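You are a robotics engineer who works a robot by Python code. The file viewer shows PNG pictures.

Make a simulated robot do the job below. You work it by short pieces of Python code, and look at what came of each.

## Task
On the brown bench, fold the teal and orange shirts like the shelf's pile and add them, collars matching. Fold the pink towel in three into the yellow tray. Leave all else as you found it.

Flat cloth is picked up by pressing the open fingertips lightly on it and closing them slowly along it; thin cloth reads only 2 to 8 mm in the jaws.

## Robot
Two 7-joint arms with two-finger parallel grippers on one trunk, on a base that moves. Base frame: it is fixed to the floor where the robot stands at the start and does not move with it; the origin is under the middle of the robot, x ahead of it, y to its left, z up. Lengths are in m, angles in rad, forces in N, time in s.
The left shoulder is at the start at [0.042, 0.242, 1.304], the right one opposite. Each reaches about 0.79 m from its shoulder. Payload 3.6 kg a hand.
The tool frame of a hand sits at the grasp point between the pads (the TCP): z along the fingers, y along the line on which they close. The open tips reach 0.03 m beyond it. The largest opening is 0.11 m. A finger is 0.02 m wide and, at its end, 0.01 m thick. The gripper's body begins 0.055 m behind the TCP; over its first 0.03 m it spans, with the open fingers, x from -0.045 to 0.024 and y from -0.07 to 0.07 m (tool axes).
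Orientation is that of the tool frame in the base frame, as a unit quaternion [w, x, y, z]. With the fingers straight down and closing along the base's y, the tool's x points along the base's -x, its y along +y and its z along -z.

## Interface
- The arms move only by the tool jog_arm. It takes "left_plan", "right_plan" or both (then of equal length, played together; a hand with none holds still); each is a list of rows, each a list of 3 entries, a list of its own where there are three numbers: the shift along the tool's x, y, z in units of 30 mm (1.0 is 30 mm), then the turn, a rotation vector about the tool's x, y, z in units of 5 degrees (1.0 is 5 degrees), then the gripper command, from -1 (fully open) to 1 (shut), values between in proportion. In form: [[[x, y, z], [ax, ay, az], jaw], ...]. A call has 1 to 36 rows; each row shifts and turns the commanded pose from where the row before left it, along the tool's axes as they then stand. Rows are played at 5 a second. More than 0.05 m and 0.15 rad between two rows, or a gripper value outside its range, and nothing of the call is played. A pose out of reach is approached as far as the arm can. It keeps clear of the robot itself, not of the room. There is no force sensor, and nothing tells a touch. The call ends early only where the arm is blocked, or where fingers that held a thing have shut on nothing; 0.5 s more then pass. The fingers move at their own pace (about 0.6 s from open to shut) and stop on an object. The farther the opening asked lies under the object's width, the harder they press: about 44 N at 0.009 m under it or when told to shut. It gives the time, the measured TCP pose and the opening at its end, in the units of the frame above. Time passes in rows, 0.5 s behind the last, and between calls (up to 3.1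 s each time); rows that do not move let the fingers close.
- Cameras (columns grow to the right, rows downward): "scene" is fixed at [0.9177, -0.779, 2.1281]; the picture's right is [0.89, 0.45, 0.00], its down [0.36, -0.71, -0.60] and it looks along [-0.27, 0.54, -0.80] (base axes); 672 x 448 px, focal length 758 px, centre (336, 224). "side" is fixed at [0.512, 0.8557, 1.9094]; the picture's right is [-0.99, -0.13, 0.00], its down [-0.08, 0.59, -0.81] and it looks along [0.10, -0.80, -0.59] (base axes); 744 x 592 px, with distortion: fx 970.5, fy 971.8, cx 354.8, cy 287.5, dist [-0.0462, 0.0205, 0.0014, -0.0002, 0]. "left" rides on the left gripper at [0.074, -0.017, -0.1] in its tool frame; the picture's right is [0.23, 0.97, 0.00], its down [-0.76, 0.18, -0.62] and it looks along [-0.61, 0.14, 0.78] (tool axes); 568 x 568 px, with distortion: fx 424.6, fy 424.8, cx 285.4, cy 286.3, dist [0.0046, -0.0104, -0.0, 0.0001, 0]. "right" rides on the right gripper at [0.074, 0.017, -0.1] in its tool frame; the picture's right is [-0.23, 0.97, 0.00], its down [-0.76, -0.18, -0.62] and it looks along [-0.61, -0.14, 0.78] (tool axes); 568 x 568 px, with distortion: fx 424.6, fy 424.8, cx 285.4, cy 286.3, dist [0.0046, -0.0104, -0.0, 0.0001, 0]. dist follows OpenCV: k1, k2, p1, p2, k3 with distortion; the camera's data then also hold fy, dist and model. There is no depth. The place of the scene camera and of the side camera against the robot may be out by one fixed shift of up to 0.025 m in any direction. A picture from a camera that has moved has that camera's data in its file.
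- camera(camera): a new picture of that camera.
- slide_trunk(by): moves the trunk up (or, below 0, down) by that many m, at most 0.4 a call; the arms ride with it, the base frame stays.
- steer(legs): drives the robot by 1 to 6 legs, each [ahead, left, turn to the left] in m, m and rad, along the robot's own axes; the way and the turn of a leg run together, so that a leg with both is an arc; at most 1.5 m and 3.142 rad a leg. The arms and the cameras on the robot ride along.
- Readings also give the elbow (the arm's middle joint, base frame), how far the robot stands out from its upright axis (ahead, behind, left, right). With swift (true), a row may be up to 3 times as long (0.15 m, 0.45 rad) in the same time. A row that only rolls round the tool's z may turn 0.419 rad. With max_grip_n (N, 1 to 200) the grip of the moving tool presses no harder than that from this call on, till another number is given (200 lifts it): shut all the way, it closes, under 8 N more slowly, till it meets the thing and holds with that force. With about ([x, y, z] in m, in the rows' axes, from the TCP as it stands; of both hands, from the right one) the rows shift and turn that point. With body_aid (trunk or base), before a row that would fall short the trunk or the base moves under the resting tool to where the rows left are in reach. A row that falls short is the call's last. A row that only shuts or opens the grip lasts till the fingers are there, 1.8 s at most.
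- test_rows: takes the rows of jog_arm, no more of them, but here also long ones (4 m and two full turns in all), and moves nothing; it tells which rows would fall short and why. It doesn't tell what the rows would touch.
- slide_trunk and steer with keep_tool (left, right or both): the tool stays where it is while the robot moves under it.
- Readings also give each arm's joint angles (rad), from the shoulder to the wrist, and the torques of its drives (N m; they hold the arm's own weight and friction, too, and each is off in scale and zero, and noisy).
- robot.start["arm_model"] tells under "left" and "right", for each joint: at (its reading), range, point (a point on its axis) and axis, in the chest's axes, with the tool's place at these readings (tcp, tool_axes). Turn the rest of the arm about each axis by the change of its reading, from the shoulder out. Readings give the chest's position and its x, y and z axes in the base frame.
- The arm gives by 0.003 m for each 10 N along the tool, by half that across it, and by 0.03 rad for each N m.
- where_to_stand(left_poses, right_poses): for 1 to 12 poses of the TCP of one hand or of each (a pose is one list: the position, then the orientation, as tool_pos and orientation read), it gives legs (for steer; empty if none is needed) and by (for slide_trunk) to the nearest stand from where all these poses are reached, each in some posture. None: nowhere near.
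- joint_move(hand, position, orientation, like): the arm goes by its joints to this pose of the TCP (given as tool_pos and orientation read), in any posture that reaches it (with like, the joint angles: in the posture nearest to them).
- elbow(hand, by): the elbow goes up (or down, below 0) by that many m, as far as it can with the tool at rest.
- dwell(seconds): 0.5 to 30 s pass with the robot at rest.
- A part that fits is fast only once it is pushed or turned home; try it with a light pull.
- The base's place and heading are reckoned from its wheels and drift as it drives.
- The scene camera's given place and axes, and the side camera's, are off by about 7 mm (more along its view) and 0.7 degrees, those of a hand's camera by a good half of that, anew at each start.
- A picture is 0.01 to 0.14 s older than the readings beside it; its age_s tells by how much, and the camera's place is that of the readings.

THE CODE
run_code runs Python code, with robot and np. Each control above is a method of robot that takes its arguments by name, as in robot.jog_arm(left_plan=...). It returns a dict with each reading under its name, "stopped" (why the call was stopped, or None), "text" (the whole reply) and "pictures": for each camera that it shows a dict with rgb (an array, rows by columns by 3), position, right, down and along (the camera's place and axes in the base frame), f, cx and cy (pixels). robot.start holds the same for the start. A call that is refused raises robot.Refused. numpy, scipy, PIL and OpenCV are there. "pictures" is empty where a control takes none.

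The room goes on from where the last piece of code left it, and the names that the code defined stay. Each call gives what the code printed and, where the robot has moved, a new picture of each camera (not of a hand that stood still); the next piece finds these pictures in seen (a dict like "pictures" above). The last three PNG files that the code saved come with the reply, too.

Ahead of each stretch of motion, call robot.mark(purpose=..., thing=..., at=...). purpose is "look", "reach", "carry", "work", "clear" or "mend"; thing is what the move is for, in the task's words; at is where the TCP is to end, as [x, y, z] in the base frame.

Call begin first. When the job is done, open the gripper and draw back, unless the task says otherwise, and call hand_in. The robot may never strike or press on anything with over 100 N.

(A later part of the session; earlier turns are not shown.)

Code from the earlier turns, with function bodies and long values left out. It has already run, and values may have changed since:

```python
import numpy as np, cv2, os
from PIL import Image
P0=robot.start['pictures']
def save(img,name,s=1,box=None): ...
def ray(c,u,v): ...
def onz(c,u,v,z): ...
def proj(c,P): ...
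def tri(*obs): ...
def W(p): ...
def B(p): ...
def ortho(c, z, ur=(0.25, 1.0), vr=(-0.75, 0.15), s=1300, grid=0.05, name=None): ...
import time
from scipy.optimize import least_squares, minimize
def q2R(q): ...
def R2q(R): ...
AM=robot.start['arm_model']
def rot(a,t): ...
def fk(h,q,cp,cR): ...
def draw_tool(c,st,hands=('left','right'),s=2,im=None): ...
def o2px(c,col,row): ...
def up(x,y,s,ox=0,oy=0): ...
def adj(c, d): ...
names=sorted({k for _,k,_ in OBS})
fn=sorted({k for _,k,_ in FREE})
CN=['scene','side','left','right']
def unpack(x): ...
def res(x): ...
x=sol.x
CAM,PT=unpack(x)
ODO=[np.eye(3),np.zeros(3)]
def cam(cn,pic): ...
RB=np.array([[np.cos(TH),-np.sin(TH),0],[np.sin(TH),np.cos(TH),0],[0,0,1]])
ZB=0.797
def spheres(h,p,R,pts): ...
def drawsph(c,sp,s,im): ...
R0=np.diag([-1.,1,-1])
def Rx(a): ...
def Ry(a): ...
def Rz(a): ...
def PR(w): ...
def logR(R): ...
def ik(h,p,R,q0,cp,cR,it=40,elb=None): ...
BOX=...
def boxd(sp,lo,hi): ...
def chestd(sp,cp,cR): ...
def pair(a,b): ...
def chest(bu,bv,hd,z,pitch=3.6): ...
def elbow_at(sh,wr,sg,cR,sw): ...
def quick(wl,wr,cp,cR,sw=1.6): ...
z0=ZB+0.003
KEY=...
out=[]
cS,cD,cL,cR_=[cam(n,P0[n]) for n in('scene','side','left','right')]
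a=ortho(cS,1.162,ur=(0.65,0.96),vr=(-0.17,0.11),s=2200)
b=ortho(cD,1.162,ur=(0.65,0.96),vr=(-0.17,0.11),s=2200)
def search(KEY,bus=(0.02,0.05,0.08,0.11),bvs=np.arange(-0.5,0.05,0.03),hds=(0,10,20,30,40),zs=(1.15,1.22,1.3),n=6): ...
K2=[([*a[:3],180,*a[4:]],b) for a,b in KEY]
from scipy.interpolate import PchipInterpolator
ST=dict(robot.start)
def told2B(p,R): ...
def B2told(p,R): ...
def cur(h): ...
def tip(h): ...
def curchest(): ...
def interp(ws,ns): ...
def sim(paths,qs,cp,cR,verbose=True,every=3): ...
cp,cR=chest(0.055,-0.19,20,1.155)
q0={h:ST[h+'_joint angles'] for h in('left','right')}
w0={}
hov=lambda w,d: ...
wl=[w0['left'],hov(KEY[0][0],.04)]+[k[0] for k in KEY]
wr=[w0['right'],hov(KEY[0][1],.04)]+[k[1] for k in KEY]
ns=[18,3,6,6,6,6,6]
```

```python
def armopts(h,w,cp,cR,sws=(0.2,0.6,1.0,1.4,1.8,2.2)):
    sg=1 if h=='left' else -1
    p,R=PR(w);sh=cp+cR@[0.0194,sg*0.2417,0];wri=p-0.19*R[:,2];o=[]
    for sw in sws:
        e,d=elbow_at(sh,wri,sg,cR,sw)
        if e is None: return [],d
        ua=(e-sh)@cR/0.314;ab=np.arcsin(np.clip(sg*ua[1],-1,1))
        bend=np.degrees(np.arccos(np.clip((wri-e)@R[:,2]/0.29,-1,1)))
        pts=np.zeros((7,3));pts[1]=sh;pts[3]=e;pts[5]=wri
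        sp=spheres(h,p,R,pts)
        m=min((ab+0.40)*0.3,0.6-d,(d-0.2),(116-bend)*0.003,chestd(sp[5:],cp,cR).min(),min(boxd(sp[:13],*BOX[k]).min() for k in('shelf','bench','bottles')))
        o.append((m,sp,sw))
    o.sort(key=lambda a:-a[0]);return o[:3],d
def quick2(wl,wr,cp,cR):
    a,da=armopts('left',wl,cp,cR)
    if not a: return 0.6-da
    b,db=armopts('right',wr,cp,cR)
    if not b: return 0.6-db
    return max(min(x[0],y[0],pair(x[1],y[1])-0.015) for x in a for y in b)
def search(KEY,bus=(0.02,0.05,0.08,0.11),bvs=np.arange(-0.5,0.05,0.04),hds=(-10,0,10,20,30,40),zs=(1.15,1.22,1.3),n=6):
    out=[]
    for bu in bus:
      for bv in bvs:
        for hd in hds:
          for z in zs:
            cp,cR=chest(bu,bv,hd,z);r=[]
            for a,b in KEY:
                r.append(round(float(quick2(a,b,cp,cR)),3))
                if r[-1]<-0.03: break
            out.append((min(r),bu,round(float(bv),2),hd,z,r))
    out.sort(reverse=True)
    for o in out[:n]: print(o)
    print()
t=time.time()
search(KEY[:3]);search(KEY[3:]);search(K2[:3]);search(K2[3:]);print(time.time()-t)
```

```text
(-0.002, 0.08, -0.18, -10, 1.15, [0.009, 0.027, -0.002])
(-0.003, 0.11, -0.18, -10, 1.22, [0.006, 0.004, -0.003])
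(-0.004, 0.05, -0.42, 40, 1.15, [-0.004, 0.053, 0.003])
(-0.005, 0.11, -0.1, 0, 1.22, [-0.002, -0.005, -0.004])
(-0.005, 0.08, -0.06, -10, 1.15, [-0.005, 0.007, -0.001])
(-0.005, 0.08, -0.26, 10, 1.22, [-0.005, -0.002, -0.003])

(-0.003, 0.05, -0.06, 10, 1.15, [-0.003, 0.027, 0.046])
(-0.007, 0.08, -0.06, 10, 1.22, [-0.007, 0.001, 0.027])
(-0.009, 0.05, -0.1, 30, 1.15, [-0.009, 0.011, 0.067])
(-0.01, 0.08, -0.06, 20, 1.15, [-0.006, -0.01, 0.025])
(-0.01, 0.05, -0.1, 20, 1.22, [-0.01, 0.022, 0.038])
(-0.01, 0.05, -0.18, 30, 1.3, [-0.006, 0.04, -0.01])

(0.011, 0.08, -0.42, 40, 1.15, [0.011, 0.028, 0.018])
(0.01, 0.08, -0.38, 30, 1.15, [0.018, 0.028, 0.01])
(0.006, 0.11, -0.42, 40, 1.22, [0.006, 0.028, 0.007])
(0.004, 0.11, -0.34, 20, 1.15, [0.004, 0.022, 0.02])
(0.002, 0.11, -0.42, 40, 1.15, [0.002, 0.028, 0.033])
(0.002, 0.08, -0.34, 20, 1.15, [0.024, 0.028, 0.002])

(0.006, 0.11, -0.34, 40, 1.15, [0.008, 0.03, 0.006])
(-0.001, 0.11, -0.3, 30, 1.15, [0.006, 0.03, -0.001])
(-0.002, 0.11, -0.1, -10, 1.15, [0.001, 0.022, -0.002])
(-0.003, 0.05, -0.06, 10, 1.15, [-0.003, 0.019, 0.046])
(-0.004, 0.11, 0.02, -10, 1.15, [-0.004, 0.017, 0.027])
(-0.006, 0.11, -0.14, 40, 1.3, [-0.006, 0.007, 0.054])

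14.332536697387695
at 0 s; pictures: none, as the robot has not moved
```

```python
def vR(ax,a):
    a=np.radians(a);c,s=np.cos(a),np.sin(a);R=np.zeros(a.shape+(3,3));i,j={0:(1,2),1:(2,0),2:(0,1)}[ax]
    R[...,ax,ax]=1;R[...,i,i]=c;R[...,j,j]=c;R[...,i,j]=-s;R[...,j,i]=s;return R
HS=np.array([[0,0,-.15,.04],[0,0,-.125,.04],[-.005,-.04,-.085,.034],[-.005,0,-.085,.034],[-.005,.04,-.085,.034],[-.035,0,-.095,.025],[.083,0,-.11,.022]])
def varm(sg,w,sw,cp,cR):
    R=vR(2,w[:,6])@vR(0,w[:,5])@vR(1,-w[:,4])@vR(2,w[:,3])@R0;zt=R[:,:,2];p=w[:,:3]-.03*zt
    sh=cp+cR@np.array([0.0194,sg*0.2417,0]);wr=p-.19*zt;d=np.linalg.norm(wr-sh,axis=1);n=(wr-sh)/d[:,None];a,b=.314,.29
    t=(a*a-b*b+d*d)/(2*d);r=np.sqrt(np.maximum(a*a-t*t,0));dn=np.array([0,0,-1.])+n*n[:,2:3];dn/=np.linalg.norm(dn,axis=1,keepdims=True);out=np.cross(dn,n)*(-sg)
    e=sh+n*t[:,None]+r[:,None]*(np.cos(sw)[:,None]*dn+np.sin(sw)[:,None]*out)
    ab=np.arcsin(np.clip(sg*np.einsum('ni,ni->n',e-sh,cR[:,:,1])/.314,-1,1));bend=np.degrees(np.arccos(np.clip(np.einsum('ni,ni->n',wr-e,zt)/.29,-1,1)))
    t1=np.linspace(0,1,5)[None,:,None];t2=np.linspace(.2,1,5)[None,:,None]
    C=np.concatenate([sh[:,None]*(1-t1)+e[:,None]*t1,e[:,None]*(1-t2)+wr[:,None]*t2,p[:,None]+np.einsum('nij,kj->nki',R,HS[:,:3])],1)
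    rad=np.r_[[.06]*5,.052,.048,.045,.045,.047,HS[:,3]]
    l=np.einsum('nki,nij->nkj',C[:,4:]-cp[:,None],cR);ch=(np.linalg.norm(l-np.clip(l,[-.02,-.06,-.28],[.02,.06,0]),axis=2)-.13-rad[4:]).min(1)
    bx=[(np.linalg.norm(np.maximum(np.maximum(np.array(BOX[k][0])-C,C-np.array(BOX[k][1])),0),axis=2)-rad).min(1)+(0.015 if k in('bench','tray') else 0) for k in('shelf','shelfL','shelfR','bench','bottles','wall','tray')]
    return np.stack([(ab+.4)*.3,.6-d,d-.2,(118-bend)*.003,ch,np.min(bx,0)],1),C,rad
def vchest(b):
    H=vR(2,b[:,2]);return np.stack([b[:,0],b[:,1],b[:,3]],1)+H[:,:,0]*.0228,H@Ry(3.6)
def cem(build,lo,hi,N=600,it=60,seed=0):
    rs=np.random.RandomState(seed);lo,hi=np.array(lo,float),np.array(hi,float)
    b,K=build(((lo+hi)/2)[None]);nk=len(K);nx=len(lo)
    lo=np.r_[lo,[0.2]*(2*nk)];hi=np.r_[hi,[2.0]*(2*nk)]
    def f(X,full=False):
        b,K=build(X[:,:nx]);cp,cR=vchest(b);M=[]
        for i,(wl,wr) in enumerate(K):
            m1,C1,rad=varm(1,wl,X[:,nx+2*i],cp,cR);m2,C2,_=varm(-1,wr,X[:,nx+2*i+1],cp,cR)
            pr=(np.linalg.norm(C1[:,3:,None]-C2[:,None,3:],axis=3)-rad[3:,None]-rad[None,3:]).min((1,2))-.015
            M.append(np.c_[m1,m2,pr])
        M=np.stack(M,1)
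        if full: return M[0]
        return -np.log(np.exp(-M.reshape(len(X),-1)/0.004).sum(1))*0.004
    P=rs.uniform(lo,hi,(N,len(lo)));s=f(P)
    for k in range(it*4):
        best=P[np.argsort(-s)[rs.randint(0,N//10,N)]]
        T=np.clip(P+0.6*(best-P)+0.6*(P[rs.permutation(N)]-P[rs.permutation(N)]),lo,hi);T=np.where(rs.rand(*P.shape)<0.85,T,P)
        st_=f(T);g=st_>s;P[g]=T[g];s[g]=st_[g]
    xb=P[s.argmax()];M=f(xb[None],True)
    print('x',xb[:nx].round(2),'sw',xb[nx:].round(1),'min',M.min().round(3));return xb[:nx],M
def mk(n,*a): return np.stack([np.broadcast_to(np.array(v,float),(n,)) for v in a],1)
def foldbuild(nu,nv,fu,fv,hn,hf,farhand,spinN,spinF=0):
    def build(X):
        n=len(X);K=[]
        for j,(s,zf) in enumerate(((0,0),(.5,1),(1,0.1))):
            near=mk(n,nu,nv[0]+(nv[1]-nv[0])*s,z0+hn*zf,spinN,X[:,4],X[:,5]*s,X[:,6]+X[:,7]*s,0)
            far=mk(n,fu,fv[0]+(fv[1]-fv[0])*s,z0+hf*zf,spinF,X[:,8]+5*zf,X[:,9]*s,X[:,10]+X[:,11]*s,0)
            K.append((near,far) if farhand=='right' else (far,near))
        return X[:,:4],K
    return build
lo=[-0.05,-0.6,-60,1.05, -15,-30,-25,-15, 10,-30,-20,-15];hi=[0.12,0.2,60,1.35, 35,5,25,15, 45,5,20,15]
t=time.time()
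for fh in('right','left'):
    for sp in(0,180):
        print(fh,sp)
        cem(foldbuild(.355,(-.39,-.28),.668,(-.473,-.2),.05,.12,fh,sp),lo,hi,N=200,it=40)
        cem(foldbuild(.365,(-.315,0),.71,(-.315,0),.15,.15,fh,sp),lo,hi,N=200,it=40)
print(time.time()-t)
```

```text
right 0
x [  0.01  -0.55  58.4    1.05  34.97   2.56 -24.99  12.09  33.32 -23.89  20.    14.98] sw [1.4 1.9 1.6 1.7 2.  1.7] min 0.065
x [  0.07  -0.45  60.     1.05  22.51   5.   -25.    14.94  45.     5.    -1.37  15.  ] sw [1.4 1.7 1.7 1.4 1.  1.7] min 0.034
right 180
x [  0.02  -0.54  56.84   1.05  31.47   4.1  -25.     9.21  33.36 -23.73  20.    15.  ] sw [1.4 1.4 1.5 1.5 1.6 1.9] min 0.065
x [  0.06  -0.44  60.     1.05  25.5    5.   -25.    15.    44.65 -24.6   20.    15.  ] sw [1.4 1.5 2.  1.4 2.  0.9] min 0.037
left 0
x [  0.03  -0.14 -60.     1.05  35.     5.    25.    15.    33.6  -23.13   8.81  15.  ] sw [2.  1.3 2.  1.5 2.  1.4] min 0.065
x [  0.04   0.09 -60.     1.05  35.     5.    25.    15.    45.     5.   -13.03  15.  ] sw [1.5 1.4 2.  1.7 2.  1.4] min 0.034
left 180
x [  0.03  -0.14 -59.43   1.05  33.17   5.    25.    15.    33.65 -23.01   7.46  15.  ] sw [1.9 1.2 2.  1.6 2.  1.4] min 0.065
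x [  0.04   0.1  -60.     1.05  35.     5.    25.    15.    45.     5.   -13.45  15.  ] sw [0.4 0.9 2.  1.3 2.  1.4] min 0.034
16.196874380111694
at 0 s; pictures: none, as the robot has not moved
```

```python
def both(spinN):
    f1=foldbuild(.355,(-.39,-.28),.668,(-.473,-.2),.05,.12,'right',spinN);f2=foldbuild(.365,(-.315,0),.71,(-.315,0),.15,.15,'right',spinN)
    def build(X):
        b,K1=f1(X[:,:12]);_,K2=f2(np.c_[X[:,:4],X[:,12:20]]);return b,K1+K2
    return build
for hd,zl in((20,1.05),(35,1.05),(45,1.1),(45,1.05),(60,1.1)):
    lo=[-0.05,-0.6,0,zl]+[-15,-30,-20,-10, 10,-30,-15,-10]*2;hi=[0.12,0.2,hd,1.35]+[30,-5,20,10, 42,-5,15,10]*2
    xb,M=cem(both(0),lo,hi,N=200,it=50);print(M.min(1).round(3),M.argmin(1))
```

```text
x [  0.1   -0.31  20.     1.05 -15.    -5.    20.    10.    29.71  -5.    14.24  10.   -15.    -5.38 -20.    10.    42.    -5.    15.    10.  ] sw [1.4 1.8 1.7 1.6 1.6 1.9 1.5 1.3 1.9 2.  1.8 1.5] min 0.001
[0.001 0.003 0.016 0.026 0.027 0.005] [ 0  4  4  4 11  6]
x [  0.1   -0.34  25.58   1.05 -15.   -30.    20.   -10.    33.91  -5.49  14.14   9.24 -15.    -7.8  -20.     9.87  42.    -5.    15.    10.  ] sw [1.4 1.8 1.5 2.  1.8 2.  1.5 1.4 1.9 1.7 1.9 1.5] min 0.003
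[0.003 0.007 0.049 0.032 0.027 0.005] [ 0  4  4  4 11  7]
x [  0.03  -0.39  45.     1.1   25.26 -27.69 -20.    -9.94  33.07 -24.    13.01   7.41  21.92  -5.06 -20.     9.91  42.    -5.    15.    10.  ] sw [1.  2.  1.4 1.5 0.7 1.3 1.2 1.7 1.9 0.5 1.3 0.2] min -0.001
[-0.     0.058  0.064  0.045  0.027 -0.001] [ 4  4  5 11 11  7]
x [  0.03  -0.4   45.     1.05  23.97 -26.47 -20.    -9.58  35.13  -5.17   9.39   5.16  19.7   -5.   -19.91   9.9   42.    -5.    15.    10.  ] sw [1.3 1.7 1.8 1.6 1.7 1.6 1.4 1.9 1.9 1.6 1.7 0.8] min -0.001
[ 0.     0.061  0.067  0.045  0.027 -0.001] [ 4  4  5 11 11  7]
x [  0.1   -0.49  60.     1.1    7.48 -28.62 -20.     6.88  38.88  -5.    14.99  10.    13.36  -5.37 -11.48   9.5   42.    -5.    15.    10.  ] sw [1.2 1.8 1.3 1.3 1.3 1.1 1.2 1.3 1.7 0.2 1.2 0.7] min 0.01
[0.011 0.043 0.063 0.045 0.027 0.01 ] [ 4  9 11 11 11  7]
at 0 s; pictures: none, as the robot has not moved
```

```python
for hd in (15,30,45,55):
    lo=[-0.05,-0.6,hd-.1,1.08]+[-15,-30,-20,-10, 10,-30,-15,-10];hi=[0.12,0.2,hd,1.35]+[30,-10,20,10, 42,-10,15,10]
    for f in(foldbuild(.355,(-.39,-.28),.668,(-.473,-.2),.05,.12,'right',0),foldbuild(.365,(-.315,0),.71,(-.315,0),.15,.15,'right',0)):
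        xb,M=cem(f,lo,hi,N=200,it=40);print(M.min(1).round(3),M.argmin(1))
```

```text
x [  0.04  -0.36  15.     1.08 -15.   -26.56  20.     5.46  35.21 -10.    15.    10.  ] sw [1.4 1.4 1.6 1.6 1.9 2. ] min 0.063
[0.063 0.064 0.064] [11 11  7]
x [  0.1   -0.24  14.9    1.08 -15.   -10.    20.   -10.    42.   -10.    15.    10.  ] sw [1.4 1.4 1.9 1.3 1.7 1.4] min 0.028
[0.031 0.028 0.031] [ 0 11  7]
x [  0.04  -0.45  30.     1.08   1.4  -15.65 -20.    10.    36.08 -10.    15.    10.  ] sw [1.4 1.9 1.6 1.9 1.7 1.8] min 0.06
[0.06  0.066 0.06 ] [11 11  7]
x [  0.09  -0.32  29.9    1.08 -15.   -10.    20.   -10.    42.   -10.    15.    10.  ] sw [1.4 2.  1.9 1.9 1.8 1.5] min 0.023
[0.024 0.028 0.023] [ 4 11  7]
x [  0.05  -0.52  45.     1.08  10.25 -10.   -20.    10.    34.61 -11.57  15.    10.  ] sw [1.4 1.6 1.9 1.4 1.6 2. ] min 0.063
[0.064 0.063 0.071] [11 11  7]
x [  0.05  -0.36  45.     1.08  19.48 -10.   -20.    10.    42.   -10.    15.    10.  ] sw [1.2 1.7 1.7 1.6 1.1 1.6] min 0.025
[0.025 0.028 0.025] [ 4 11  7]
x [  0.02  -0.54  55.     1.08  27.21 -10.   -20.     4.59  34.31 -15.6   15.    10.  ] sw [1.3 1.8 1.5 1.5 1.3 2. ] min 0.064
[0.065 0.064 0.071] [11 11  7]
x [  0.1   -0.43  55.     1.08   9.22 -10.   -20.   -10.    42.   -10.    15.    10.  ] sw [1.3 1.3 1.9 1.3 1.7 0.2] min 0.028
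[0.034 0.028 0.034] [ 4 11  7]
at 0 s; pictures: none, as the robot has not moved
```

```python
for hd in (0,8,15):
    lo=[-0.05,-0.6,hd-.1,1.08]+[-30,-30,-20,-10, 10,-30,-15,-10]*2;hi=[0.12,0.2,hd,1.35]+[30,-5,30,10, 42,-5,15,10]*2
    xb,M=cem(both(0),lo,hi,N=200,it=50);print(M.min(1).round(3),M.argmin(1))
```

```text
x [  0.12  -0.18   0.     1.08 -30.    -5.    30.    10.    23.56  -5.    15.    10.   -26.29  -5.    30.   -10.    42.    -5.    15.    10.  ] sw [1.3 2.  1.4 1.6 1.6 2.  1.6 1.4 1.9 1.3 1.7 1.4] min 0.014
[0.014 0.042 0.039 0.042 0.027 0.015] [ 0 11  4 12 11  6]
x [  0.12  -0.23   8.     1.08 -30.    -5.    30.    -2.82  19.69  -5.    15.    10.   -25.54  -5.    30.   -10.    42.    -5.    15.    10.  ] sw [1.3 1.8 1.6 2.  2.  2.  1.5 1.3 1.8 1.9 1.8 1.4] min 0.019
[0.019 0.037 0.031 0.041 0.027 0.02 ] [ 0 11  4  4 11  6]
x [  0.05  -0.24  15.     1.12  27.08 -30.   -20.   -10.    40.57  -9.7   -6.83   2.93   4.79 -10.71 -19.57  -6.08  42.    -5.    15.    10.  ] sw [0.9 1.8 1.1 1.7 2.  1.5 1.3 1.3 1.6 1.3 1.5 1.4] min -0.015
[-0.015 -0.006  0.035  0.025  0.027 -0.008] [ 0  4  4  0 11  6]
at 0 s; pictures: none, as the robot has not moved
```

```python
o,r=ray(cS,157,135);print('chest plate',o+r*(0-o[1])/r[1]);print('bin',B(onz(cD,640,470,0)).round(2))
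def upd(r):
    for k,v in r.items():
        if k not in('pictures','text'): ST[k]=v
    if r.get('stopped'): print('STOPPED:',r['stopped'])
    return r
def basepose():
    x_,y_,h_=ST['robot x, y, heading'];p,R=told2B([x_,y_,0],Rz(np.degrees(h_)));return p[0],p[1],np.degrees(np.arctan2(R[1,0],R[0,0]))
def goto(bu,bv,hd,**kw):
    u,v,h=basepose();dh=hd-h;th=np.radians(dh)
    d=Rz(-(h+dh/2))@[bu-u,bv-v,0]/np.sinc(th/2/np.pi)
    r=upd(robot.steer(legs=[[float(d[0]),float(d[1]),float(th)]],**kw));print('base',np.round(basepose(),3));return r
def mark(purpose,thing,at): robot.mark(purpose=purpose,thing=thing,at=[round(float(a),3) for a in B2told(at,np.eye(3))[0]])
mark('reach','teal shirt',[0.65,-0.473,0.826])
r=goto(0.05,-0.35,15)
print(r['text'])
r=upd(robot.slide_trunk(by=-0.21));print(r['text'])
```

```text
chest plate [0.1423314  0.         1.02105593]
bin [-0.27 -0.96  0.  ]
base [ 0.052 -0.36  15.024]
time: 2.7
left_tool_pos: [0.5397, 0.0789, 1.2997]
left_orientation: [-0.003, -0.262, 0.965, 0.003]
left_grip_width: 0.1102
left_joint angles: [1.995, 0.358, -1.588, 1.082, 2.676, -2.32, 1.606]
left_joint torques: [23.28, 0.71, 5.79, -0.38, -0.12, 0.07, -0.03]
left_elbow: [0.265, 0.11, 1.4108]
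right_tool_pos: [0.5548, -0.3893, 1.3819]
right_orientation: [-0.003, -0.264, 0.965, -0.003]
right_grip_width: 0.1102
right_joint angles: [-0.143, 2.358, 0.78, 1.939, -1.358, 2.018, -3.009]
right_joint torques: [7.2, 5.11, 4.27, -4.19, -0.04, 0.18, 0.03]
right_elbow: [0.472, -0.6631, 1.53]
trunk travel left (down, up): [-0.418, 0.345]
robot x, y, heading: [0.146, -0.3335, 0.531]
stands out: [0.6, 0.28, 0.39, 0.52]
chest position: [0.1684, -0.3216, 1.3049]
chest axes: [[0.8596, 0.507, -0.0628], [-0.5081, 0.8613, -0.0006], [0.0538, 0.0324, 0.998]]
time: 5.9
left_tool_pos: [0.5397, 0.078, 1.0906]
left_orientation: [-0.002, -0.262, 0.965, 0.005]
left_grip_width: 0.1102
left_joint angles: [2.375, 0.499, -1.806, 1.457, 2.747, -2.075, 1.623]
left_joint torques: [19.55, 0.39, 6.1, -0.93, -0.18, 0.08, -0.11]
left_elbow: [0.267, 0.1609, 1.238]
right_tool_pos: [0.5545, -0.3901, 1.1725]
right_orientation: [-0.002, -0.264, 0.965, -0.002]
right_grip_width: 0.1102
right_joint angles: [0.295, 2.334, 0.667, 2.11, -1.232, 2.011, -2.978]
right_joint torques: [4.13, 4.48, 3.16, -4.67, 0.06, 0.11, 0.1]
right_elbow: [0.481, -0.6659, 1.3199]
trunk travel left (down, up): [-0.208, 0.555]
robot x, y, heading: [0.1458, -0.3332, 0.531]
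stands out: [0.6, 0.28, 0.44, 0.53]
chest position: [0.2238, -0.2895, 1.0953]
chest axes: [[0.836, 0.4926, -0.2418], [-0.5076, 0.8616, 0.0001], [0.2084, 0.1226, 0.9703]]
at 6 s; pictures: scene, right, left, side
```

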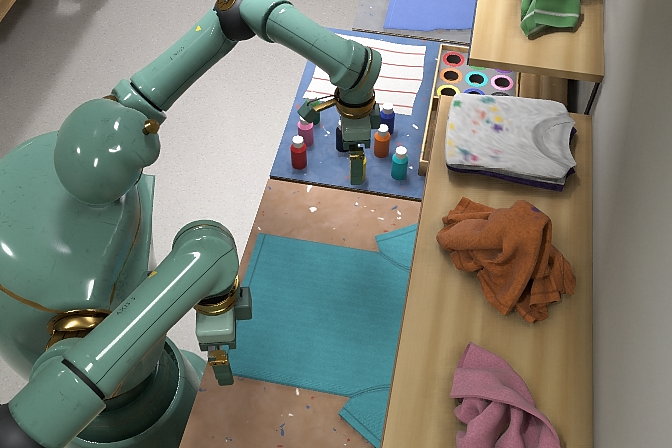

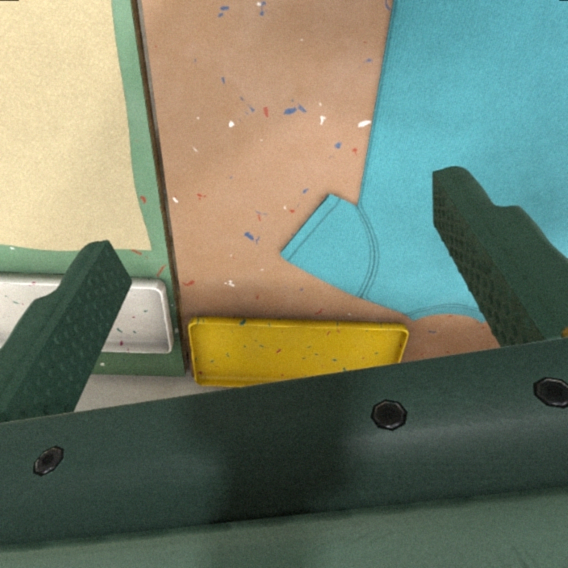

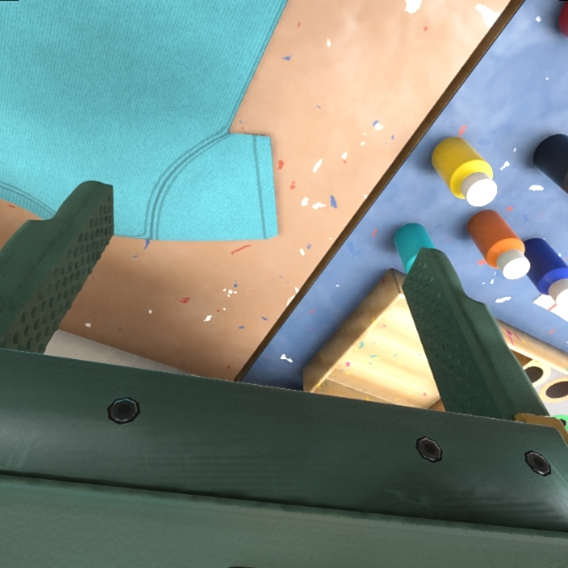

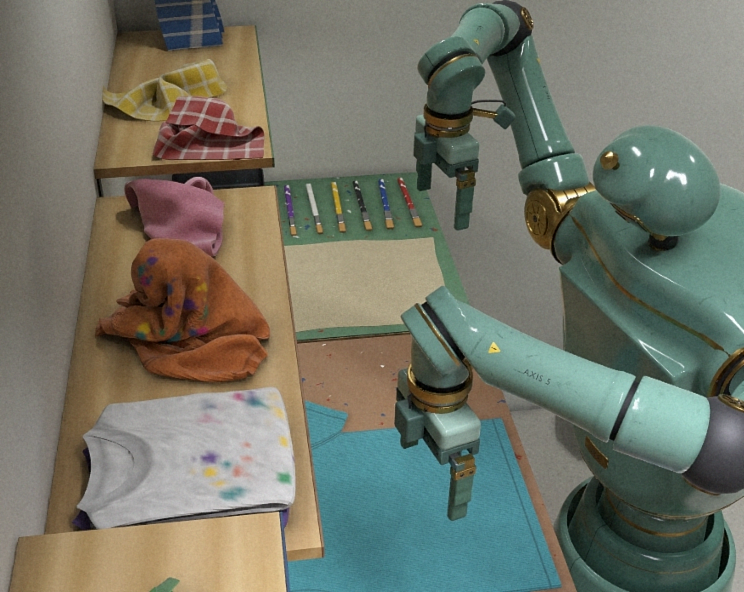

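```python
PIC={k:dict(v) for k,v in seen.items()}
P1=dict(PIC);ST1=dict(ST)
ortho(cam('right',seen['right']),ZB,name='a.png');ortho(cam('left',seen['left']),ZB,name='b.png');ortho(cL,ZB,name='c.png');
print({n:B(PT[n])[:2].round(4).tolist() for n in names})
```

```text
{'apL': [0.597, -0.0749], 'apR': [0.5965, -0.4076], 'b1': [0.4884, -0.4955], 'b2': [0.5238, -0.4403], 'b3': [0.58, -0.4724], 'b4': [0.8073, -0.2572], 'b5': [0.6107, 0.0509], 'hemL': [0.3348, -0.076], 'hemR': [0.3349, -0.4068], 'r1': [0.3292, -0.3217], 'r2': [0.8081, -0.0372], 'r3': [0.6016, -0.017], 'r4': [0.7739, -0.4374], 'slL': [0.5817, -0.0387], 'slR': [0.5817, -0.4446], 'w1': [0.4984, -0.415], 'w10': [0.5645, 0.0332], 'w2': [0.4965, -0.4609], 'w3': [0.5061, -0.5597], 'w4': [0.4907, -0.0312], 'w5': [0.6002, -0.6292], 'w6': [0.3454, -0.6249], 'w7': [0.6231, 0.039], 'w8': [0.6248, 0.0244], 'w9': [0.5856, 0.0152], 'wb': [0.4347, 0.011]}
at 6 s; pictures: a.png, b.png, c.png
```

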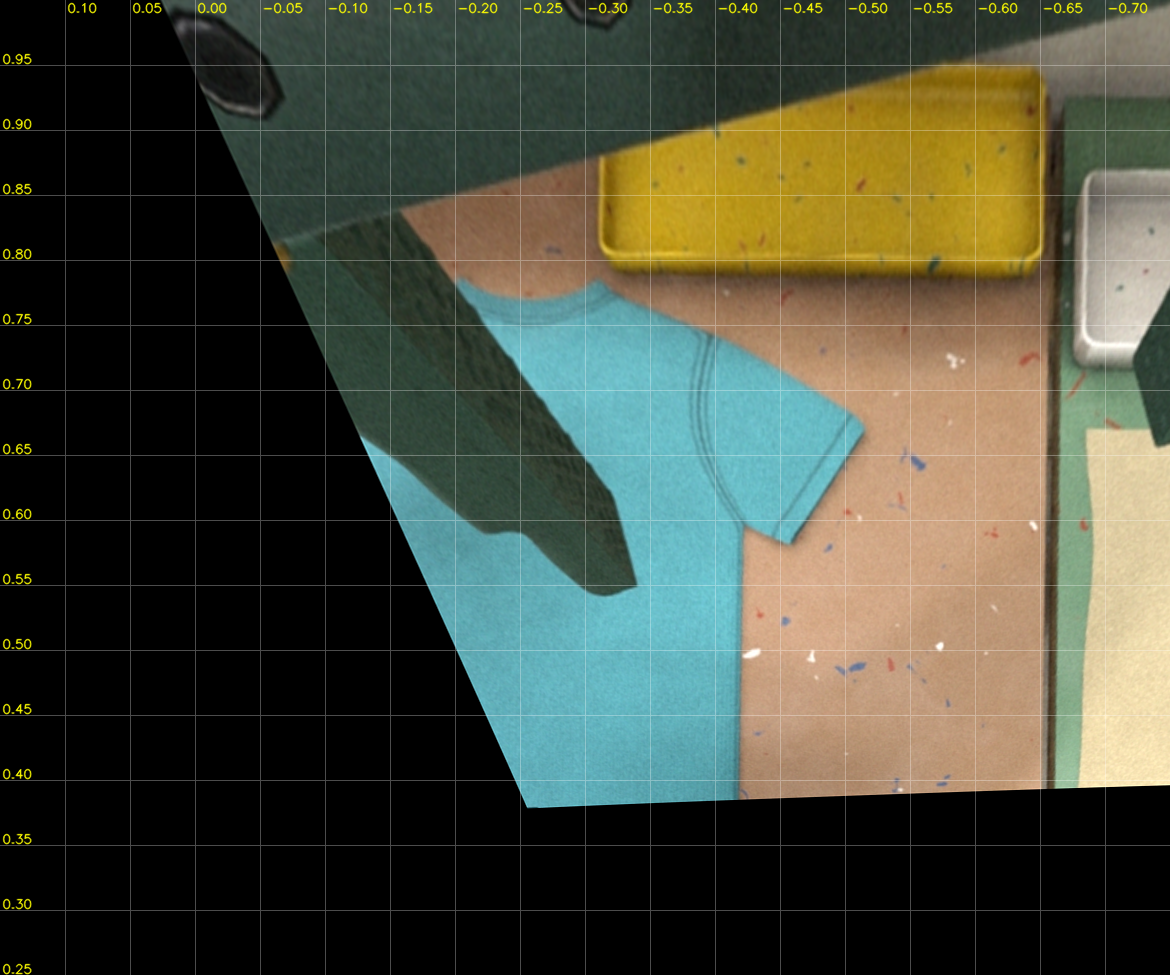

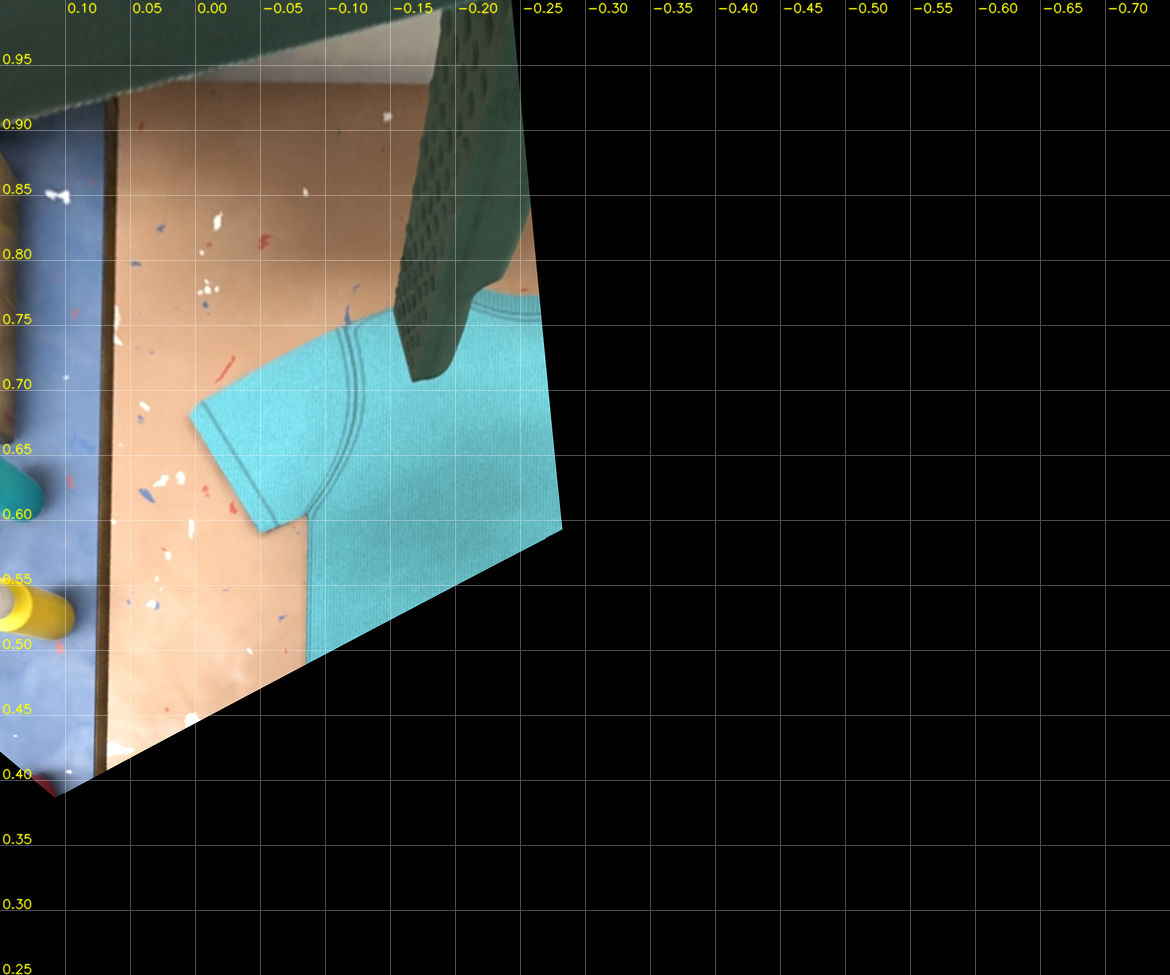

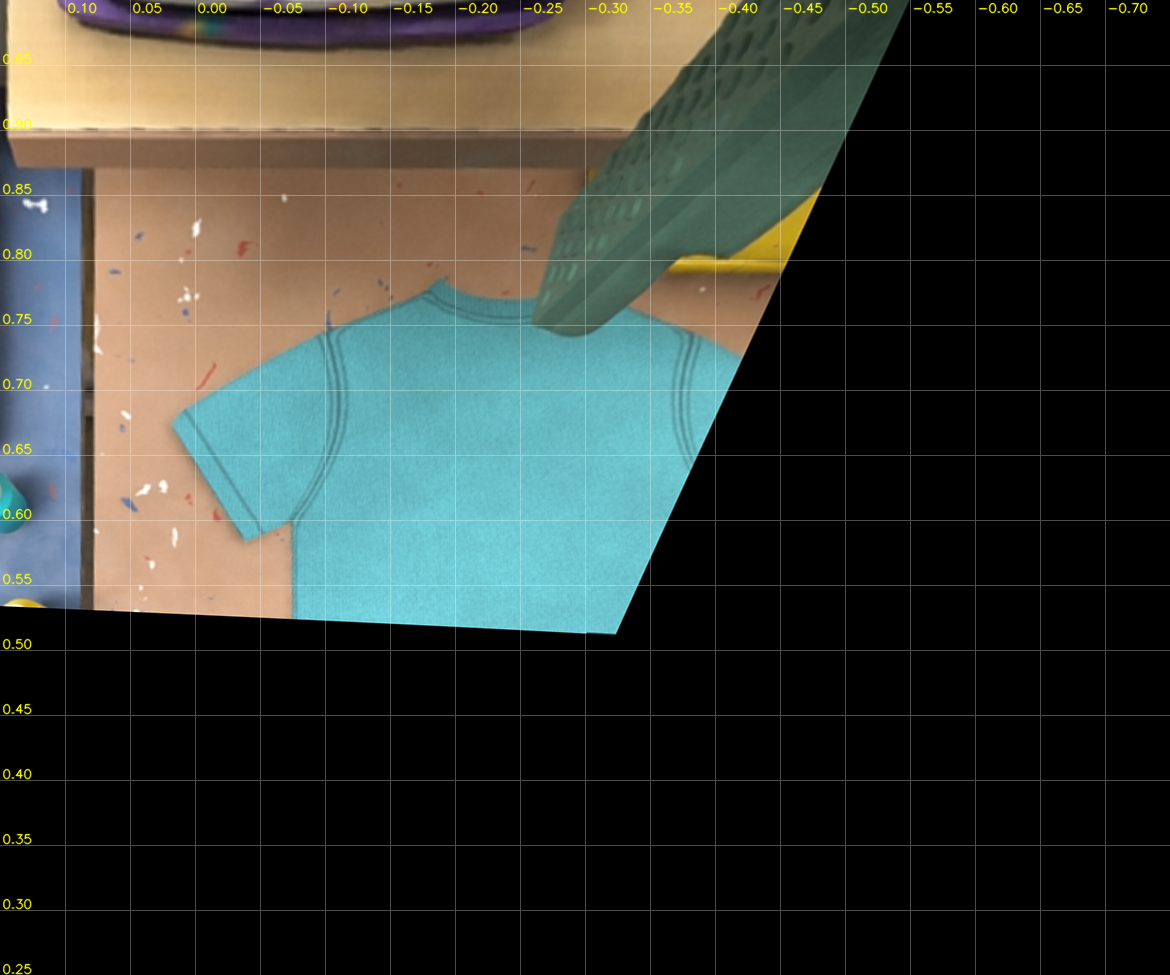

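```python
def o2px2(c,col,row): return proj(c,W([1.0-row/1300,0.15-col/1300,ZB]))[0]
F1={'right':dict(apR=(743,525),slR=(792,545),w1=(752,653),w2=(811,656),w3=(940,646),b2=(785,621),b3=(828,548),b4=(553,250),w5=(1033,525),r4=(786,297)),
'left':dict(apL=(306,514),slL=(261,534),r2=(264,242),r3=(233,508),w7=(161,481),w8=(181,478),w9=(191,528),b5=(146,495),w10=(168,554),w4=(249,651))}
OBS1=[(cn,k,o2px2(cam(cn,P1[cn]),*v)) for cn in F1 for k,v in F1[cn].items()]
a=draw_tool(cam('scene',P1['scene']),ST1,s=5);b=draw_tool(cam('side',P1['side']),ST1,s=5)
Image.fromarray(np.hstack([a[600:1000,1600:2000],a[1600:2000,900:1300],b[2300:2700,1950:2450],b[850:1250,2000:2450]])).save('a.png')
```

```text
at 6 s; pictures: a.png
```

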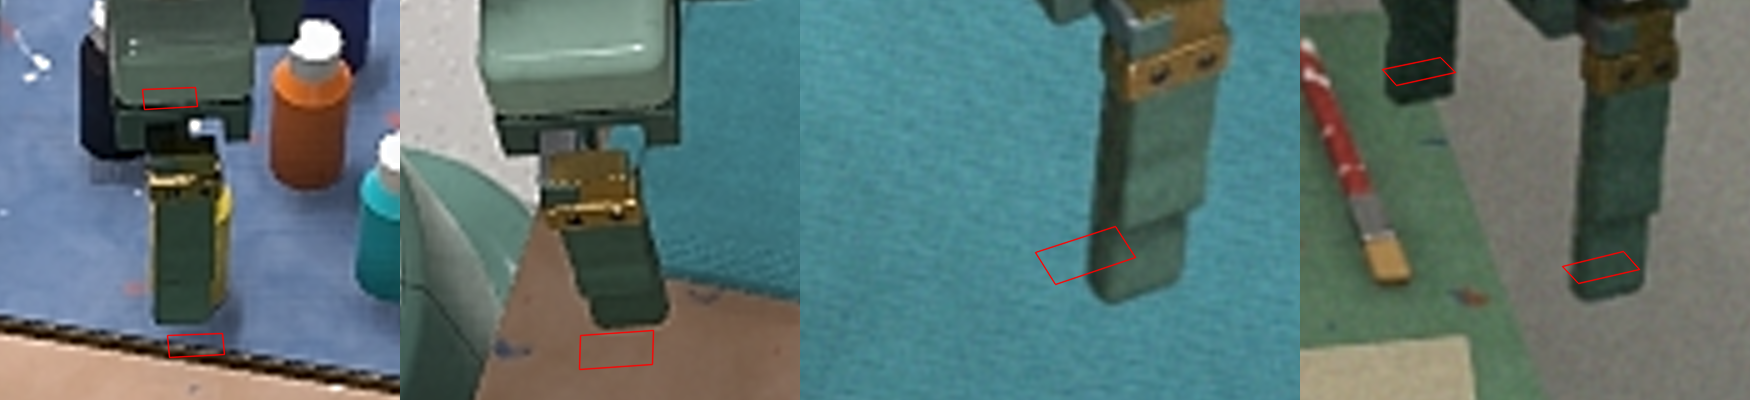

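```python
TIPS1=[('scene','left',(0,-.062,.029),up(1600+182,600+322,5)),('scene','right',(0,-.062,.029),up(900+634-400,1600+324,5)),
('side','left',(0,.062,.029),up(1950+1145-800,2300+294,5)),('side','right',(0,.062,.029),up(2000+1612-1300,850+295,5)),('side','right',(0,-.055,.03),up(2000+1425-1300,850+99,5))]
nx0=len(x)
def res2(y):
    xx=y[:nx0];e=y[nx0:];r=list(res(xx));cams,pts=unpack(xx)
    Ro_=Rz(np.degrees(e[2]));pv=np.array([0.146,-0.333,0]);t=pv-Ro_@pv+[e[0],e[1],0];off={'left':e[3:6],'right':e[6:9]}
    c1={}
    for i,cn in enumerate(CN):
        if i<2: continue
        c=adj(P1[cn],xx[6*i:6*i+6]);c['position']=Ro_@c['position']+t+off[cn]
        for k in('right','down','along'): c[k]=Ro_@c[k]
        c1[cn]=adj(c,np.r_[0,0,0,e[9+3*(i-2):12+3*(i-2)]])
    for cn,k,p in OBS1: r+=list((proj(c1[cn],pts[k])[0]-p)/0.8)
    for cn,h,tt,p in TIPS1:
        P=Ro_@(np.array(ST1[h+'_tool_pos'])+q2R(ST1[h+'_orientation'])@np.array(tt))+t+off[h]
        r+=list((proj(cams[cn],P)[0]-p)/1.0)
    r+=list(e[3:9]/0.0025)+list(e[9:15]/0.004)+list((e[3:9]-xx[27:33])/0.002)
    return np.array(r)
sol=least_squares(res2,np.r_[x,np.zeros(15)],x_scale=0.01);y=sol.x;e=y[nx0:]
print(sol.cost,len(sol.fun),'z',y[33],np.sqrt(np.linalg.inv(sol.jac.T@sol.jac)[33,33]));print(y[:24].reshape(4,6).round(4),y[24:33].round(4));print(e.round(4))
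CAM,PT=unpack(y[:nx0])
for n in ['hemL','hemR','apL','apR','slL','slR']+fn: print(n,B(PT[n]).round(4))
CAL={cn:(y[6*i:6*i+6].copy()) for i,cn in enumerate(CN)};SHIFT=y[24:27].copy()
Ro_=Rz(np.degrees(e[2]));pv=np.array([0.146,-0.333,0]);ODO=[Ro_,pv-Ro_@pv+[e[0],e[1],0]]
print(basepose(),curchest()[0],tip('left'),tip('right'))
```

```text
36.38417102239904 307 z 0.7971722101133404 0.0023419563920998973
[[ 0.0009 -0.0019  0.0076 -0.0049  0.0017  0.0016]
 [-0.0024 -0.0057  0.0018 -0.0058  0.0007 -0.0092]
 [ 0.006  -0.0049 -0.0058  0.0045 -0.0057  0.0001]
 [ 0.0056 -0.0027  0.0019 -0.0013  0.0051  0.0053]] [ 0.0053  0.0076 -0.0077 -0.0014 -0.0008  0.0011  0.0013  0.0007 -0.0009]
[-0.0036  0.0036  0.0157 -0.001  -0.001   0.001   0.0009  0.0009 -0.001  -0.0021 -0.002  -0.0012 -0.0028  0.0018  0.0021]
hemL [ 0.3351 -0.076   0.8002]
hemR [ 0.3349 -0.4065  0.8002]
apL [ 0.5971 -0.0744  0.8002]
apR [ 0.5962 -0.4075  0.8002]
slL [ 0.5816 -0.039   0.8002]
slR [ 0.5814 -0.4447  0.8002]
colL [0.9132 0.0173 1.1562]
colR [ 0.9156 -0.0806  1.1571]
green [0.7051 0.0141 1.1663]
pink [ 0.7468 -0.1103  1.168 ]
purp [ 0.7796 -0.0273  1.1614]
sh2 [0.7135 0.0915 1.2063]
shc [0.6738 0.0733 1.1263]
teal [0.7573 0.0306 1.1689]
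yel [ 0.7019 -0.04    1.1631]
(np.float64(0.049557128846715225), np.float64(-0.35547699215061035), np.float64(15.922959994087986)) [ 0.13601469 -0.33270024  1.0953    ] [ 0.53374888 -0.05571011  1.06060174] [ 0.43087117 -0.51302382  1.14250048]
at 6 s; pictures: none, as the robot has not moved
```

```python
def chest(bu,bv,hd,z,pitch=None):
    pitch=3.6+(1.305-z)*49.6 if z<1.305 else 3.6
    xx=0.0228+0.37*(np.sin(np.radians(pitch))-np.sin(np.radians(3.6)))
    return np.array([bu,bv,z])+Rz(hd)@[xx,0,0],Rz(hd)@Ry(pitch)
def vchest(b):
    pitch=3.6+np.maximum(1.305-b[:,3],0)*49.6;xx=0.0228+0.37*(np.sin(np.radians(pitch))-np.sin(np.radians(3.6)))
    H=vR(2,b[:,2]);return np.stack([b[:,0],b[:,1],b[:,3]],1)+H[:,:,0]*xx[:,None],H@vR(1,pitch)
def iksw(h,w,sw,cp,cR,q0=None,n=25):
    sg=1 if h=='left' else -1;p,R=PR(w);sh=cp+cR@[0.0194,sg*0.2417,0]
    e,d=elbow_at(sh,p-0.19*R[:,2],sg,cR,sw);rg=AM[h]['range'];sols=[]
    if e is None: return []
    rs=np.random.RandomState(0)
    for k in range(n if q0 is None else 1):
        q=rs.uniform(rg[:,0],rg[:,1]) if q0 is None else np.array(q0,float)
        for i in range(40):
            pp,RR,pts,ax=fk(h,q,cp,cR);er=np.r_[p-pp,0.3*logR(R@RR.T),0.3*(e-pts[3])]
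            Je=np.zeros((3,7));Je[:,:3]=np.cross(ax[:3],pts[3]-pts[:3]).T
            J=np.vstack([np.cross(ax,pp-pts).T,0.3*ax.T,0.3*Je]);dq=np.linalg.solve(J.T@J+1e-4*np.eye(7),J.T@er)
            dq*=min(1,0.6/max(1e-9,np.abs(dq).max()));q=np.clip(q+dq,rg[:,0],rg[:,1])
            if np.abs(dq).max()<1e-4: break
        if np.linalg.norm(er[:6])<2e-3 and np.linalg.norm(er[6:])<0.005 and not any(np.abs(q-s).max()<0.1 for s in sols): sols.append(q)
    return sols
cpA,cRA=curchest();cpB,cRB=chest(0.055,-0.24,15,1.095);cpC,cRC=chest(0.12,-0.05,0,1.3)
cases=[('f1 start',cpA,cRA,[.355,-.39,z0,0,-10,0,0,0],[.668,-.473,z0,0,30,0,0,0]),('f1 end',cpA,cRA,[.355,-.28,z0,0,-10,-30,0,0],[.668,-.2,z0,0,30,-20,10,0]),
('roll start',cpB,cRB,[.365,-.315,z0,0,-10,0,0,0],[.71,-.315,z0,0,40,0,0,0]),('roll end',cpB,cRB,[.365,0,z0,0,-10,-10,0,0],[.71,0,z0,0,42,-10,15,0]),
('mid',cpB,cRB,[.56,0,z0,-90,0,0,0,0],[.56,-.135,z0,90,0,20,0,0]),('pile',cpC,cRC,[.7,0.035,1.19,-90,70,0,0,0],[.7,-.1,1.19,90,70,0,10,0])]
for nm,cp,cR,wl,wr in cases:
    print(nm,'margin',round(quick2(wl,wr,cp,cR),3))
    for h,w in(('left',wl),('right',wr)): print('  ',h,[s.round(1).tolist() for s in iksw(h,w,1.4,cp,cR)])
```

```text
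f1 start margin 0.004
   left [[1.6, -0.2, -1.6, 1.7, -2.3, 1.9, -2.1], [1.6, -0.2, -1.6, 1.7, 2.1, -1.9, 2.3]]
   right [[1.3, 1.0, -1.2, 2.0, 1.3, -1.7, 1.9]]
f1 end margin 0.039
   left [[1.5, 0.5, -1.6, 2.2, -2.0, 1.3, -2.3], [1.5, 0.5, -1.6, 2.2, 1.9, -1.3, 1.6]]
   right [[1.5, -0.0, -1.5, 1.2, 1.4, -2.1, 1.9]]
roll start margin -0.001
   left [[1.6, -0.3, -1.6, 1.6, -2.2, 1.9, -2.1], [1.6, -0.3, -1.6, 1.6, 2.1, -1.9, 2.3]]
   right [[1.3, 0.8, -1.4, 1.9, 1.0, -1.7, 1.9]]
roll end margin 0.034
   left [[1.4, 0.8, -1.4, 2.2, -2.2, 1.9, -2.7], [1.4, 0.8, -1.4, 2.2, 2.1, -1.9, 1.7]]
   right [[1.5, -0.2, -1.6, 0.9, 1.0, -1.5, 1.7]]
mid margin 0.045
   left [[1.6, 0.4, -1.4, 1.6, -2.4, 1.9, 1.8], [1.6, 0.4, -1.4, 1.6, 2.0, -1.9, -0.1]]
   right [[1.5, 0.5, -1.5, 1.8, -2.2, 1.5, 2.7], [1.5, 0.5, -1.5, 1.8, 1.7, -1.5, 0.4]]
pile margin 0.021
   left [[1.4, 0.5, -1.4, 2.0, 2.7, 1.9, 2.4], [1.4, 0.5, -1.4, 2.0, 0.8, -1.9, 0.5]]
   right [[1.4, 0.5, -1.4, 2.0, 0.7, -1.6, 0.3]]
at 6 s; pictures: none, as the robot has not moved
```

```python
def jsim(h,qa,qb,n=13,other=None):
    cp,cR=curchest();o='left' if h=='right' else 'right'
    p,R,pts,_=fk(o,ST[o+'_joint angles'] if other is None else other,cp,cR);so=spheres(o,p,R,pts)
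    for s in np.linspace(0,1,n):
        q=np.array(qa)*(1-s)+np.array(qb)*s;p,R,pts,_=fk(h,q,cp,cR);sp=spheres(h,p,R,pts)
        ds={k:boxd(sp,*BOX[k]).min() for k in BOX};k=min(ds,key=ds.get)
        print(round(s,2),'tip',(p+.03*R[:,2]).round(2),'el',pts[3].round(2),k,round(ds[k],3),'pair',pair(sp,so).round(2),'chest',chestd(sp[5:],cp,cR).min().round(2))
for w in([.50,-.49,.93,0,10,0,0,.11],[.42,-.5,.95,0,0,0,0,.11]):
    s=iksw('right',w,1.4,cpA,cRA);print([a.round(2).tolist() for a in s])
    qb=[a for a in s if a[5]<0][0];jsim('right',ST['right_joint angles'],qb)
```

```text
[[1.68, 1.11, -1.18, 2.46, -2.39, 2.25, -2.36], [1.68, 1.11, -1.18, 2.46, 2.38, -2.26, 2.41]]
0.0 tip [ 0.43 -0.51  1.14] el [ 0.29 -0.76  1.32] shelfR 0.202 pair 0.33 chest 0.14
0.08 tip [ 0.43 -0.48  1.15] el [ 0.28 -0.79  1.3 ] shelfR 0.201 pair 0.34 chest 0.14
0.17 tip [ 0.44 -0.44  1.18] el [ 0.27 -0.81  1.27] shelfR 0.19 pair 0.32 chest 0.15
0.25 tip [ 0.46 -0.42  1.23] el [ 0.27 -0.83  1.23] shelfR 0.182 pair 0.3 chest 0.17
0.33 tip [ 0.5  -0.43  1.28] el [ 0.27 -0.85  1.2 ] shelfR 0.146 pair 0.32 chest 0.2
0.42 tip [ 0.56 -0.45  1.31] el [ 0.28 -0.86  1.17] shelfR 0.116 pair 0.35 chest 0.24
0.5 tip [ 0.61 -0.49  1.29] el [ 0.3  -0.86  1.14] shelfR 0.057 pair 0.36 chest 0.24
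0.58 tip [ 0.65 -0.5   1.23] el [ 0.32 -0.86  1.11] shelfR 0.051 pair 0.36 chest 0.24
0.67 tip [ 0.67 -0.49  1.15] el [ 0.35 -0.85  1.09] shelf 0.019 pair 0.36 chest 0.22
0.75 tip [ 0.64 -0.47  1.07] el [ 0.37 -0.83  1.08] shelf 0.032 pair 0.34 chest 0.21
0.83 tip [ 0.6  -0.46  1.  ] el [ 0.4  -0.82  1.07] shelf 0.086 pair 0.32 chest 0.16
0.92 tip [ 0.54 -0.47  0.95] el [ 0.43 -0.8   1.07] shelf 0.114 pair 0.31 chest 0.12
1.0 tip [ 0.5  -0.49  0.93] el [ 0.45 -0.77  1.08] bench 0.135 pair 0.32 chest 0.09
[]
Traceback (most recent call last):
  File "code22", line 11, in <module>
    qb=[a for a in s if a[5]<0][0];jsim('right',ST['right_joint angles'],qb)
       ~~~~~~~~~~~~~~~~~~~~~~~~^^^
IndexError: list index out of range
at 6 s; pictures: none, as the robot has not moved
```

```python
def jclear(h,qa,qb,n=15):
    cp,cR=curchest();o='left' if h=='right' else 'right'
    p,R,pts,_=fk(o,ST[o+'_joint angles'],cp,cR);so=spheres(o,p,R,pts);m=[];P=[]
    for s in np.linspace(0,1,n):
        q=np.array(qa)*(1-s)+np.array(qb)*s;p,R,pts,_=fk(h,q,cp,cR);sp=spheres(h,p,R,pts);P.append(p)
        m.append([min(boxd(sp,*BOX[k]).min() for k in BOX),pair(sp,so),chestd(sp[5:],cp,cR).min()])
    P=np.array(P);d=P[-1]-P[0];t=np.clip((P-P[0])@d/(d@d),0,1);dev=np.linalg.norm(P-P[0]-t[:,None]*d,axis=1).max()
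    return np.min(m,0),dev,np.linalg.norm(np.diff(P,axis=0),axis=1).sum()
out=[]
for u in(.44,.5):
  for v in(-.45,-.55,-.62):
    for z in(.88,.96):
      for tl in(0,20,40):
        for sw in(1.0,1.5,2.0):
            w=[u,v,z,0,tl,0,0,.11];s=iksw('right',w,sw,cpA,cRA,q0=[1.5,1.1,-1.2,2.3,1.9,-2,2.1])
            if not s: continue
            m,dev,ln=jclear('right',ST['right_joint angles'],s[0]);out.append((round(min(m[0],m[2]+.03),3),w,sw,m.round(3).tolist(),round(dev,2),round(ln,2),s[0].round(2).tolist()))
out.sort(key=lambda a:-a[0])
for o in out[:12]: print(o)
for sw in(0.6,1.0,1.4,1.8,2.2):
    print(sw,[[s.round(1).tolist() for s in iksw('right',c[4],sw,c[1],c[2],n=30) if s[5]>0] for c in cases[:4]])
```

```text
(np.float64(0.077), [0.5, -0.45, 0.96, 0, 20, 0, 0, 0.11], 2.0, [0.077, 0.202, 0.058], np.float64(0.18), np.float64(0.6), [2.66, 0.86, -2.13, 2.51, 2.1, -1.57, 2.27])
(np.float64(0.07), [0.44, -0.45, 0.96, 0, 0, 0, 0, 0.11], 2.0, [0.07, 0.201, 0.04], np.float64(0.19), np.float64(0.67), [2.69, 0.87, -2.14, 2.44, 2.48, -1.52, 2.07])
(np.float64(0.057), [0.44, -0.45, 0.88, 0, 0, 0, 0, 0.11], 2.0, [0.057, 0.207, 0.05], np.float64(0.19), np.float64(0.64), [2.45, 0.84, -2.22, 2.5, 2.1, -1.38, 2.16])
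(np.float64(0.05), [0.44, -0.62, 0.96, 0, 0, 0, 0, 0.11], 2.0, [0.05, 0.238, 0.111], np.float64(0.17), np.float64(0.69), [0.68, 2.16, -0.3, 2.5, 2.49, -1.51, 1.36])
(np.float64(0.048), [0.44, -0.45, 0.96, 0, 0, 0, 0, 0.11], 1.5, [0.048, 0.266, 0.04], np.float64(0.2), np.float64(0.71), [1.96, 0.95, -1.34, 2.44, 2.63, -2.14, 2.55])
(np.float64(0.047), [0.44, -0.62, 0.96, 0, 0, 0, 0, 0.11], 1.5, [0.047, 0.272, 0.126], np.float64(0.19), np.float64(0.74), [1.26, 1.73, -0.65, 2.5, 2.66, -2.13, 1.85])
(np.float64(0.034), [0.5, -0.45, 0.96, 0, 20, 0, 0, 0.11], 1.5, [0.034, 0.268, 0.058], np.float64(0.2), np.float64(0.65), [1.92, 0.94, -1.34, 2.51, 2.34, -2.26, 2.63])
(np.float64(0.033), [0.5, -0.45, 0.96, 0, 0, 0, 0, 0.11], 2.0, [0.033, 0.23, 0.099], np.float64(0.22), np.float64(0.69), [2.65, 0.85, -2.2, 2.25, 2.47, -1.55, 1.9])
(np.float64(0.023), [0.44, -0.45, 0.88, 0, 0, 0, 0, 0.11], 1.5, [0.023, 0.282, 0.05], np.float64(0.2), np.float64(0.68), [1.73, 0.97, -1.43, 2.5, 2.27, -2.02, 2.48])
(np.float64(0.02), [0.5, -0.45, 0.88, 0, 0, 0, 0, 0.11], 2.0, [0.02, 0.246, 0.108], np.float64(0.21), np.float64(0.67), [2.43, 0.85, -2.24, 2.3, 2.15, -1.4, 1.95])
(np.float64(0.005), [0.5, -0.62, 0.88, 0, 0, 0, 0, 0.11], 2.0, [0.005, 0.235, 0.122], np.float64(0.2), np.float64(0.71), [0.22, 1.97, -0.15, 2.35, 2.14, -1.39, 1.39])
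(np.float64(0.004), [0.5, -0.55, 0.88, 0, 0, 0, 0, 0.11], 1.5, [0.004, 0.309, 0.141], np.float64(0.22), np.float64(0.72), [1.59, 1.34, -1.29, 2.37, 2.26, -2.02, 1.98])
0.6 [[], [], [], [[1.2, -0.3, -0.9, 0.9, 2.6, 1.7, -2.8]]]
1.0 [[], [[1.3, -0.1, -1.2, 1.2, 2.7, 2.2, -2.9]], [], []]
1.4 [[], [], [], []]
1.8 [[[1.9, 1.0, -2.0, 2.0, -2.7, 1.4, -2.0]], [[1.8, -0.1, -1.9, 1.2, -2.7, 1.8, -2.3]], [], [[1.7, -0.2, -1.9, 0.9, -2.7, 1.4, -2.2]]]
2.2 [[[2.3, 0.8, -2.5, 2.0, -2.5, 1.1, -1.6]], [[1.9, -0.2, -2.2, 1.2, -2.2, 1.5, -2.1]], [[2.1, 0.6, -2.4, 1.9, -2.7, 1.2, -1.5]], [[1.8, -0.3, -2.2, 0.9, -2.3, 1.2, -2.0]]]
at 6 s; pictures: none, as the robot has not moved
```

```python
w=[.51,-.46,.95,0,18,0,0,.11];s=iksw('right',w,2.0,cpA,cRA,q0=[2.6,.9,-2.1,2.4,2.1,-1.6,2.2]);print(s,jclear('right',ST['right_joint angles'],s[0]))
p,R=B2told(*PR(w))
mark('reach','teal shirt',PR(w)[0])
r=upd(robot.joint_move(hand='right',position=[float(a) for a in p],orientation=R2q(R),like=[float(a) for a in s[0]]));print(r['text']);print(tip('right'))
```

```text
[array([ 2.67636294,  0.89289908, -2.21281425,  2.47591961,  2.07492596, -1.51656711,  2.16988004])] (array([0.06711319, 0.21402288, 0.0746244 ]), np.float64(0.18380036666825736), np.float64(0.6003819387127174))
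time: 11.1
left_tool_pos: [0.54, 0.0785, 1.0893]
left_orientation: [-0.003, -0.262, 0.965, 0.004]
left_grip_width: 0.1102
left_joint angles: [2.375, 0.499, -1.812, 1.457, 2.747, -2.068, 1.618]
left_joint torques: [20.39, -0.19, 6.49, -1.52, -0.11, -0.05, -0.09]
left_elbow: [0.267, 0.1609, 1.238]
right_tool_pos: [0.6087, -0.3212, 0.978]
right_orientation: [0.156, -0.126, 0.979, 0.019]
right_grip_width: 0.1102
right_joint angles: [2.665, 0.895, -2.203, 2.48, 2.073, -1.529, 2.178]
right_joint torques: [8.52, -4.23, 4.53, -2.08, -0.23, 0.02, 0.04]
right_elbow: [0.6109, -0.607, 1.24]
trunk travel left (down, up): [-0.208, 0.555]
robot x, y, heading: [0.1458, -0.3332, 0.531]
stands out: [0.6, 0.28, 0.44, 0.54]
chest position: [0.224, -0.2892, 1.0956]
chest axes: [[0.836, 0.4926, -0.2417], [-0.5076, 0.8616, 0.0], [0.2083, 0.1227, 0.9703]]
[ 0.51003164 -0.45980506  0.94948328]
at 11 s; pictures: scene, right, side
```

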